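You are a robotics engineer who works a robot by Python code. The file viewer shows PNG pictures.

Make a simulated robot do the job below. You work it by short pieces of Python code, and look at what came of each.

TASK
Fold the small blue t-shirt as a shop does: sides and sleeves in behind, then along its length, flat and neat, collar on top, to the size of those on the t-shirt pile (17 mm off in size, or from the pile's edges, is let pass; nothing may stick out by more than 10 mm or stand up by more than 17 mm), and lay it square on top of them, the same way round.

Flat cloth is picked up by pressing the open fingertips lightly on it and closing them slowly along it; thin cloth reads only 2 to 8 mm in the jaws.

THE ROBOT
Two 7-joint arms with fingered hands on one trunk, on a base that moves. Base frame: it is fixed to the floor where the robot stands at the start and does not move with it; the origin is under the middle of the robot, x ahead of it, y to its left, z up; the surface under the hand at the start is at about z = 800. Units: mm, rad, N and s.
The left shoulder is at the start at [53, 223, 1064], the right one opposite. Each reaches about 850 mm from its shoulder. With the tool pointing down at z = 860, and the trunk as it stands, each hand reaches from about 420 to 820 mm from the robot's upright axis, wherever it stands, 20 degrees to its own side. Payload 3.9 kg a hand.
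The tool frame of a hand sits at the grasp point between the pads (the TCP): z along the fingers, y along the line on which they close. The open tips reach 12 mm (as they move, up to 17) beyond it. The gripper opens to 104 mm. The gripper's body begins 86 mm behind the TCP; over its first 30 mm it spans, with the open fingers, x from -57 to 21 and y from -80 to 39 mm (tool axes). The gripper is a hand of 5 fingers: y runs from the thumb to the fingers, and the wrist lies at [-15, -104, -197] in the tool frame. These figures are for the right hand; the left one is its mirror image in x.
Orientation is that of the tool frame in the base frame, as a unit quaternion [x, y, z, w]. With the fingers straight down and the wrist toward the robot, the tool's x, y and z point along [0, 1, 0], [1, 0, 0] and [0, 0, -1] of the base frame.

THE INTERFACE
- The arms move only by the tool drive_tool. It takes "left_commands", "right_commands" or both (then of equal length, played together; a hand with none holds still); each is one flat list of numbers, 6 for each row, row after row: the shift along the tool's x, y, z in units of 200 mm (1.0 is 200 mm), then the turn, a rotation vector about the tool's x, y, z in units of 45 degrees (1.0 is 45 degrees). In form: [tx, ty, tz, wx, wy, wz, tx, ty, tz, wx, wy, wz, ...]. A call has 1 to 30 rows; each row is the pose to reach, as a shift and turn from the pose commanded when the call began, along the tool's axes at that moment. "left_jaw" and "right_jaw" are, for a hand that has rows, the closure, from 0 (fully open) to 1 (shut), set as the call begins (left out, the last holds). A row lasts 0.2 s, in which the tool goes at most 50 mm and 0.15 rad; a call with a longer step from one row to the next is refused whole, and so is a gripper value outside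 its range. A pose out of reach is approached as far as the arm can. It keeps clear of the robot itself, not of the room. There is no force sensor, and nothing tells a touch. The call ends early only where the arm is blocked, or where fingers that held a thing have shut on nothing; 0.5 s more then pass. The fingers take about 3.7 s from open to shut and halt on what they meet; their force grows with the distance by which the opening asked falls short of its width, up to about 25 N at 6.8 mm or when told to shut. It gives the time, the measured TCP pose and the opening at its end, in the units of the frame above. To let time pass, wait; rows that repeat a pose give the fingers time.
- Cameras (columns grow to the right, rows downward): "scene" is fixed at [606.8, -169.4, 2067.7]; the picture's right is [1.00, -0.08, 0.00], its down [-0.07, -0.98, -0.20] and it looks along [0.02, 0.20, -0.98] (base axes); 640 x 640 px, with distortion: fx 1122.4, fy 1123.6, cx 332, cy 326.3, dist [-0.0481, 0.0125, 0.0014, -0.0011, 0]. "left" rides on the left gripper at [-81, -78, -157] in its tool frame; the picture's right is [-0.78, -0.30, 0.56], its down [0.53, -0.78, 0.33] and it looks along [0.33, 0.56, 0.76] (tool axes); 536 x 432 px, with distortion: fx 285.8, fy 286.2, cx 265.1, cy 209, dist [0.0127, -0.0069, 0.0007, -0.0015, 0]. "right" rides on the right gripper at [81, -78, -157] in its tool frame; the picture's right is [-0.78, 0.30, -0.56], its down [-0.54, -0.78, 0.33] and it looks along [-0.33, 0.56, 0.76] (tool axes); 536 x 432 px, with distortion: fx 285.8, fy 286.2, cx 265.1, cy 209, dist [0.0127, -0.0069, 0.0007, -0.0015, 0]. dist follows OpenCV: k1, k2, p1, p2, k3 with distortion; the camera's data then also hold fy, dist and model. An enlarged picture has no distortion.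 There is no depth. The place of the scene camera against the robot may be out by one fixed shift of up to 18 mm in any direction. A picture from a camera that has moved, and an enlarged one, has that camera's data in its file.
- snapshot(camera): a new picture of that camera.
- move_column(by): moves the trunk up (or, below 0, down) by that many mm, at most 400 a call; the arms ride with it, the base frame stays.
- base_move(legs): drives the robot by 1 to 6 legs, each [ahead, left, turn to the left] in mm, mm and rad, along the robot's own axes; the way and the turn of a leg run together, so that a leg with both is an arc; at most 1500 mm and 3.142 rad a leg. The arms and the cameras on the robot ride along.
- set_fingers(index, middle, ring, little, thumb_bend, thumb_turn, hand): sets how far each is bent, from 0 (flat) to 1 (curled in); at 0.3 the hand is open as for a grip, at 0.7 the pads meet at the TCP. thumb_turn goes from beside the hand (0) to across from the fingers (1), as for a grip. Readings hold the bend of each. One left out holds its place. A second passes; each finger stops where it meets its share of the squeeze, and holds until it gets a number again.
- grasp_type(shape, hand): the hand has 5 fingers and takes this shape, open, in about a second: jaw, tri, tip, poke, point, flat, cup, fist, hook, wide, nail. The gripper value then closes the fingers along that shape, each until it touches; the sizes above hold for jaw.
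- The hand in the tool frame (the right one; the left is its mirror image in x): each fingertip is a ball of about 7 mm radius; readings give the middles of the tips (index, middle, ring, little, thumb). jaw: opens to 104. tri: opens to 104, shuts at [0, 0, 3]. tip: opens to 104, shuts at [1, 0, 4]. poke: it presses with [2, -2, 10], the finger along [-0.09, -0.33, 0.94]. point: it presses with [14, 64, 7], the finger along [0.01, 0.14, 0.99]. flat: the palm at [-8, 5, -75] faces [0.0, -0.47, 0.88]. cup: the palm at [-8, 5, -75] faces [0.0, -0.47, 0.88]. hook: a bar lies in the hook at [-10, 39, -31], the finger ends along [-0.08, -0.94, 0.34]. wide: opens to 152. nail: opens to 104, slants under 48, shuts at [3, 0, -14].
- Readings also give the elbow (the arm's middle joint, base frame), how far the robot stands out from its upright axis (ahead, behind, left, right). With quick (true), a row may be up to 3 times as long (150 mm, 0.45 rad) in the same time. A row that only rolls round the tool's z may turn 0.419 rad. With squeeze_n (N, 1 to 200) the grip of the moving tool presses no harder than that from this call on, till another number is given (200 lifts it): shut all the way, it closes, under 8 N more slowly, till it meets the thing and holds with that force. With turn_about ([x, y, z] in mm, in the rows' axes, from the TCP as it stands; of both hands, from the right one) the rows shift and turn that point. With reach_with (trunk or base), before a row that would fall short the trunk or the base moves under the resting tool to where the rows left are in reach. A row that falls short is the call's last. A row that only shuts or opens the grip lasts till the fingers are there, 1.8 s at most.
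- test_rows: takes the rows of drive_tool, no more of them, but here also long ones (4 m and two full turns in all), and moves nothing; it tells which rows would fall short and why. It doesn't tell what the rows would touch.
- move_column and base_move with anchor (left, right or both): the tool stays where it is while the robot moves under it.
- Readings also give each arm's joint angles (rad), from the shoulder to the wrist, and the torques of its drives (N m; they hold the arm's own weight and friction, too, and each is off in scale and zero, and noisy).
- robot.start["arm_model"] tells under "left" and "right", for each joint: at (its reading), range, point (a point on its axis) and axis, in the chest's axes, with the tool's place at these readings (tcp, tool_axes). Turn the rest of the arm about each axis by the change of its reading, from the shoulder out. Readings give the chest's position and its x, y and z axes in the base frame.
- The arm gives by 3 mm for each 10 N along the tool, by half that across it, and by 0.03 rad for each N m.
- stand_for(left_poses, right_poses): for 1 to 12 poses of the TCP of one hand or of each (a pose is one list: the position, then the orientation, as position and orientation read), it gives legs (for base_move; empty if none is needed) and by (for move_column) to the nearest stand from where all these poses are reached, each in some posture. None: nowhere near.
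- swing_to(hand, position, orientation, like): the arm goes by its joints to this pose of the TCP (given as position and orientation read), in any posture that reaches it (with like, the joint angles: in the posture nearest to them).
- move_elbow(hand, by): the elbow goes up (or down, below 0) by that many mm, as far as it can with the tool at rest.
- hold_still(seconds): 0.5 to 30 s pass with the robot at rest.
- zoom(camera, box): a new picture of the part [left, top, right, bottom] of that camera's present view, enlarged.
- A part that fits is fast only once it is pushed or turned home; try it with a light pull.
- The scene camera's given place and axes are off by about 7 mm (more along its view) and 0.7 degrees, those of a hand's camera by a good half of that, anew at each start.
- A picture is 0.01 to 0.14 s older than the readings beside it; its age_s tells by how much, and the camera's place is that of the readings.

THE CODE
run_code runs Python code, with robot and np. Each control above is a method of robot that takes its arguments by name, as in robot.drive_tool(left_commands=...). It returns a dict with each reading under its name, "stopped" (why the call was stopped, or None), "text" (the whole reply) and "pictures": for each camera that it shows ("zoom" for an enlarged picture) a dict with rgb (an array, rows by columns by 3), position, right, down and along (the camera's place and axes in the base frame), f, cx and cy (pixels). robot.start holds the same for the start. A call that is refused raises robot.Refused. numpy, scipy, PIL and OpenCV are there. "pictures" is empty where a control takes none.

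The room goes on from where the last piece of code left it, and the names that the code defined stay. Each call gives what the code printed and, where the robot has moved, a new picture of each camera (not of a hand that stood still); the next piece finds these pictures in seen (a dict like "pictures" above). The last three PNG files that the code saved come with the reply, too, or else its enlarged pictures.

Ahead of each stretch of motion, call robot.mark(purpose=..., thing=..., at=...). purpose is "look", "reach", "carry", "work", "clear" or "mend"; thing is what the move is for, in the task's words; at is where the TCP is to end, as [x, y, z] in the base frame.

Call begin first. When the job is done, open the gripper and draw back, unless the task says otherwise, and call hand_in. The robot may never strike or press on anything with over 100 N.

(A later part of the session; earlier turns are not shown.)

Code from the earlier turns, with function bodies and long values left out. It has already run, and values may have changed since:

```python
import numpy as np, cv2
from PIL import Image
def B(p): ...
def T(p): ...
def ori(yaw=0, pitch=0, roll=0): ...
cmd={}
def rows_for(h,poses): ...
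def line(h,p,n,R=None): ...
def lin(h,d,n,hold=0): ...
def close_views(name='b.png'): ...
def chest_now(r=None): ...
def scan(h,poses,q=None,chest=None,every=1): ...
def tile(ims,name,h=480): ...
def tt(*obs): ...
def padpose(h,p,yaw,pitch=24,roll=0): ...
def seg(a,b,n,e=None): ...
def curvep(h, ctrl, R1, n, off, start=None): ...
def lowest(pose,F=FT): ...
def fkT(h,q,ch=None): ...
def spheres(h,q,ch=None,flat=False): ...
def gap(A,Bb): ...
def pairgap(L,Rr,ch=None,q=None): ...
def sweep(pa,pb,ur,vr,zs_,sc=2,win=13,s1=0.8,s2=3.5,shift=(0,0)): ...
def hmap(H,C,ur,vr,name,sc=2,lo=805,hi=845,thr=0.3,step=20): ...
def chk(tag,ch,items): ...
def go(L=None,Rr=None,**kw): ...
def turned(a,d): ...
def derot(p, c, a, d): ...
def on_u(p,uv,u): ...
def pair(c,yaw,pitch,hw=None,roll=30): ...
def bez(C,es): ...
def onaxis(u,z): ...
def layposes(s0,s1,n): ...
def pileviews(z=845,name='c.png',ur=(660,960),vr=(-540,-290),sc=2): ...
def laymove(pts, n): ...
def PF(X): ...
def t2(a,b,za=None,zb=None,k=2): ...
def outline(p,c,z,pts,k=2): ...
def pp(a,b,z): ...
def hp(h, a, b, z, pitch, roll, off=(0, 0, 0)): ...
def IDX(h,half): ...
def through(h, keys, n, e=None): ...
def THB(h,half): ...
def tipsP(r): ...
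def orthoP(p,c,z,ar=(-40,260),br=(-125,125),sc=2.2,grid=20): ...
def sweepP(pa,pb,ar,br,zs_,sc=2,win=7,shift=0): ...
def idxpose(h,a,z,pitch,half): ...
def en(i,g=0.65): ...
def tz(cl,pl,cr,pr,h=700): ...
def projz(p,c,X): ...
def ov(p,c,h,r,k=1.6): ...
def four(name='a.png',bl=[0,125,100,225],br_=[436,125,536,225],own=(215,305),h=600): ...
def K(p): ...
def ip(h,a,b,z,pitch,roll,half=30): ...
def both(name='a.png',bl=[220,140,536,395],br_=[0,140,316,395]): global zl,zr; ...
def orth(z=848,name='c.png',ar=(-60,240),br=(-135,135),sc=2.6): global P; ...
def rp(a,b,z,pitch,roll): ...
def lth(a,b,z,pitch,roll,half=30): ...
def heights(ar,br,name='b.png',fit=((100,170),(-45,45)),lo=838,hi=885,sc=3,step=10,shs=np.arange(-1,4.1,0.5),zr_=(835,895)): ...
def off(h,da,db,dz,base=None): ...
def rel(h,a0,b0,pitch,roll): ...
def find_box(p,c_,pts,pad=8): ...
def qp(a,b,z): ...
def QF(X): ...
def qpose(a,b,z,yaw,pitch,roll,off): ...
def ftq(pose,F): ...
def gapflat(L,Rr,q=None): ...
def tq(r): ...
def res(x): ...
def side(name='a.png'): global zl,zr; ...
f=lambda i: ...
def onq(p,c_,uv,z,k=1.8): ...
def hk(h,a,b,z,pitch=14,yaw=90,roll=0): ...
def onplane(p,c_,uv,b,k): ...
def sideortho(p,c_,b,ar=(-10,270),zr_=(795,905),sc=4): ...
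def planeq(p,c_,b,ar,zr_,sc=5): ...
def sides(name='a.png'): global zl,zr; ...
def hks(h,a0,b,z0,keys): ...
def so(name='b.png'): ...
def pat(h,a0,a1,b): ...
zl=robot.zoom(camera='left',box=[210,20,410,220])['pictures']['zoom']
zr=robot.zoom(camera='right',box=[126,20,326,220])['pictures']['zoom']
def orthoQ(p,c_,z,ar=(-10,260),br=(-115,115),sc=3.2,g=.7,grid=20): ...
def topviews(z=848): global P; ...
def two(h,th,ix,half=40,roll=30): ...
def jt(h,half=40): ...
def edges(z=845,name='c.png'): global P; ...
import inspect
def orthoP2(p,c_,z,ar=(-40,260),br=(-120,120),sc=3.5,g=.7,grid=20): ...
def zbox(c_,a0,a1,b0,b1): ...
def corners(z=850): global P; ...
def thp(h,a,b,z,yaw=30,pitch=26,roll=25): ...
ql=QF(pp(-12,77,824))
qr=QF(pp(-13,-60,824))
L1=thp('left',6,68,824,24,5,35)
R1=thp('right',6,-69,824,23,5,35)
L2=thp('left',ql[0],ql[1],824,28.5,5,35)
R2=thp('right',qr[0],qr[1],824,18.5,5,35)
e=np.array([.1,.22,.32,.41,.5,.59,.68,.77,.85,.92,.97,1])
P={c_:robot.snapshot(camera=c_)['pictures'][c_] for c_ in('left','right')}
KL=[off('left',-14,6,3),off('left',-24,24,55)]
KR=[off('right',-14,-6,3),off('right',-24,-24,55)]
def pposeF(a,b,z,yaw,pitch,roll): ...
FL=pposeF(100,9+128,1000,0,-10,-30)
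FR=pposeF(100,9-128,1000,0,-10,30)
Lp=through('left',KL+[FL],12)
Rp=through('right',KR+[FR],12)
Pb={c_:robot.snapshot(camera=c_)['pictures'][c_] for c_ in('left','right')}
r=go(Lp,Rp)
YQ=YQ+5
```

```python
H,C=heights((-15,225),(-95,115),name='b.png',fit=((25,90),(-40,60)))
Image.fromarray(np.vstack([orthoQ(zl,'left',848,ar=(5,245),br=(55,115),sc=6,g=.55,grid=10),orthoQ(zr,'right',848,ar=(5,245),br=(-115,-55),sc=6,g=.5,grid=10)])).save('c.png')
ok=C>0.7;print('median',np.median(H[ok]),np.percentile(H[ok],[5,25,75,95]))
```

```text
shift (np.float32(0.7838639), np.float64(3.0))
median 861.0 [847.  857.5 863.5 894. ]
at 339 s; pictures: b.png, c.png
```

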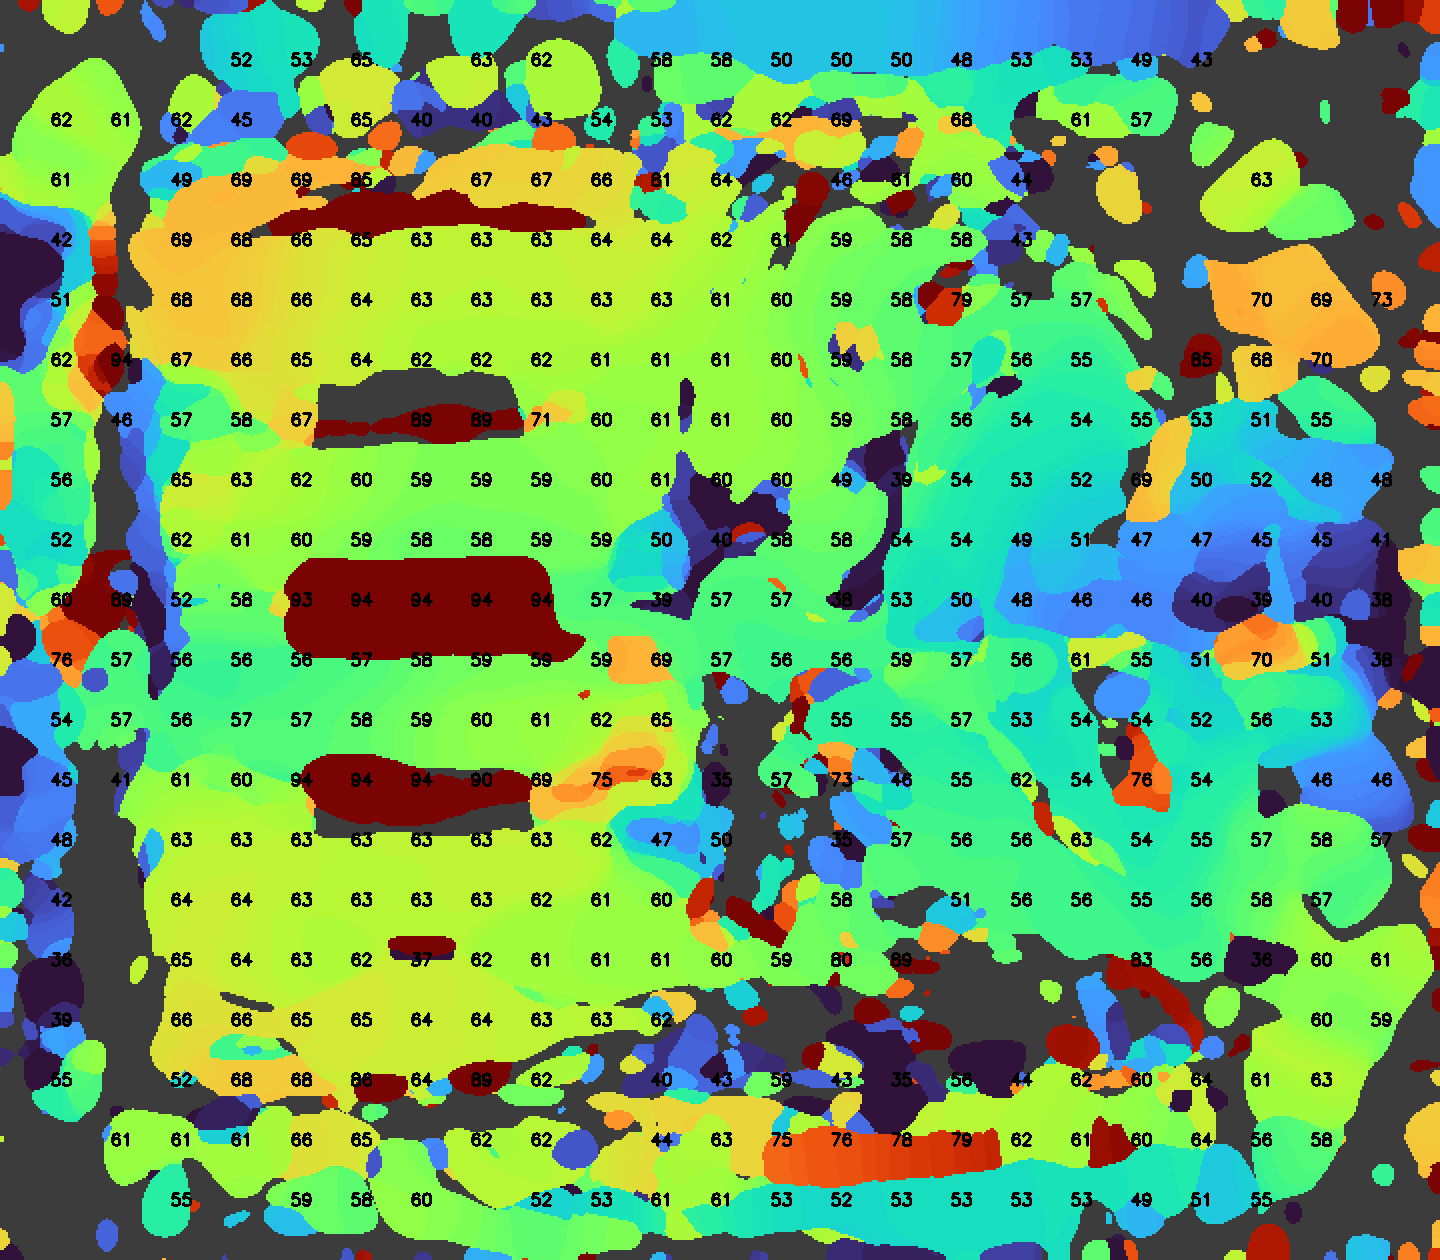

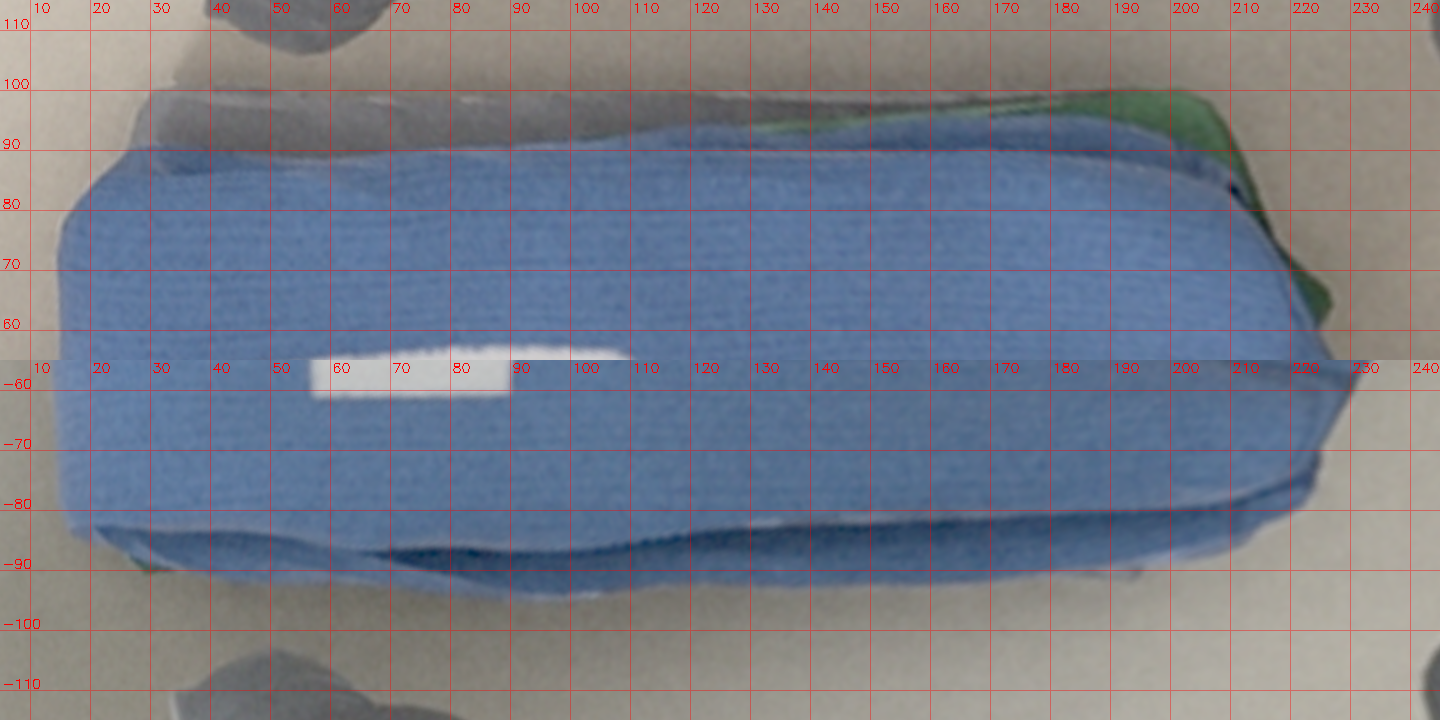

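Request:
hand_in()

```text
Handed in.
```

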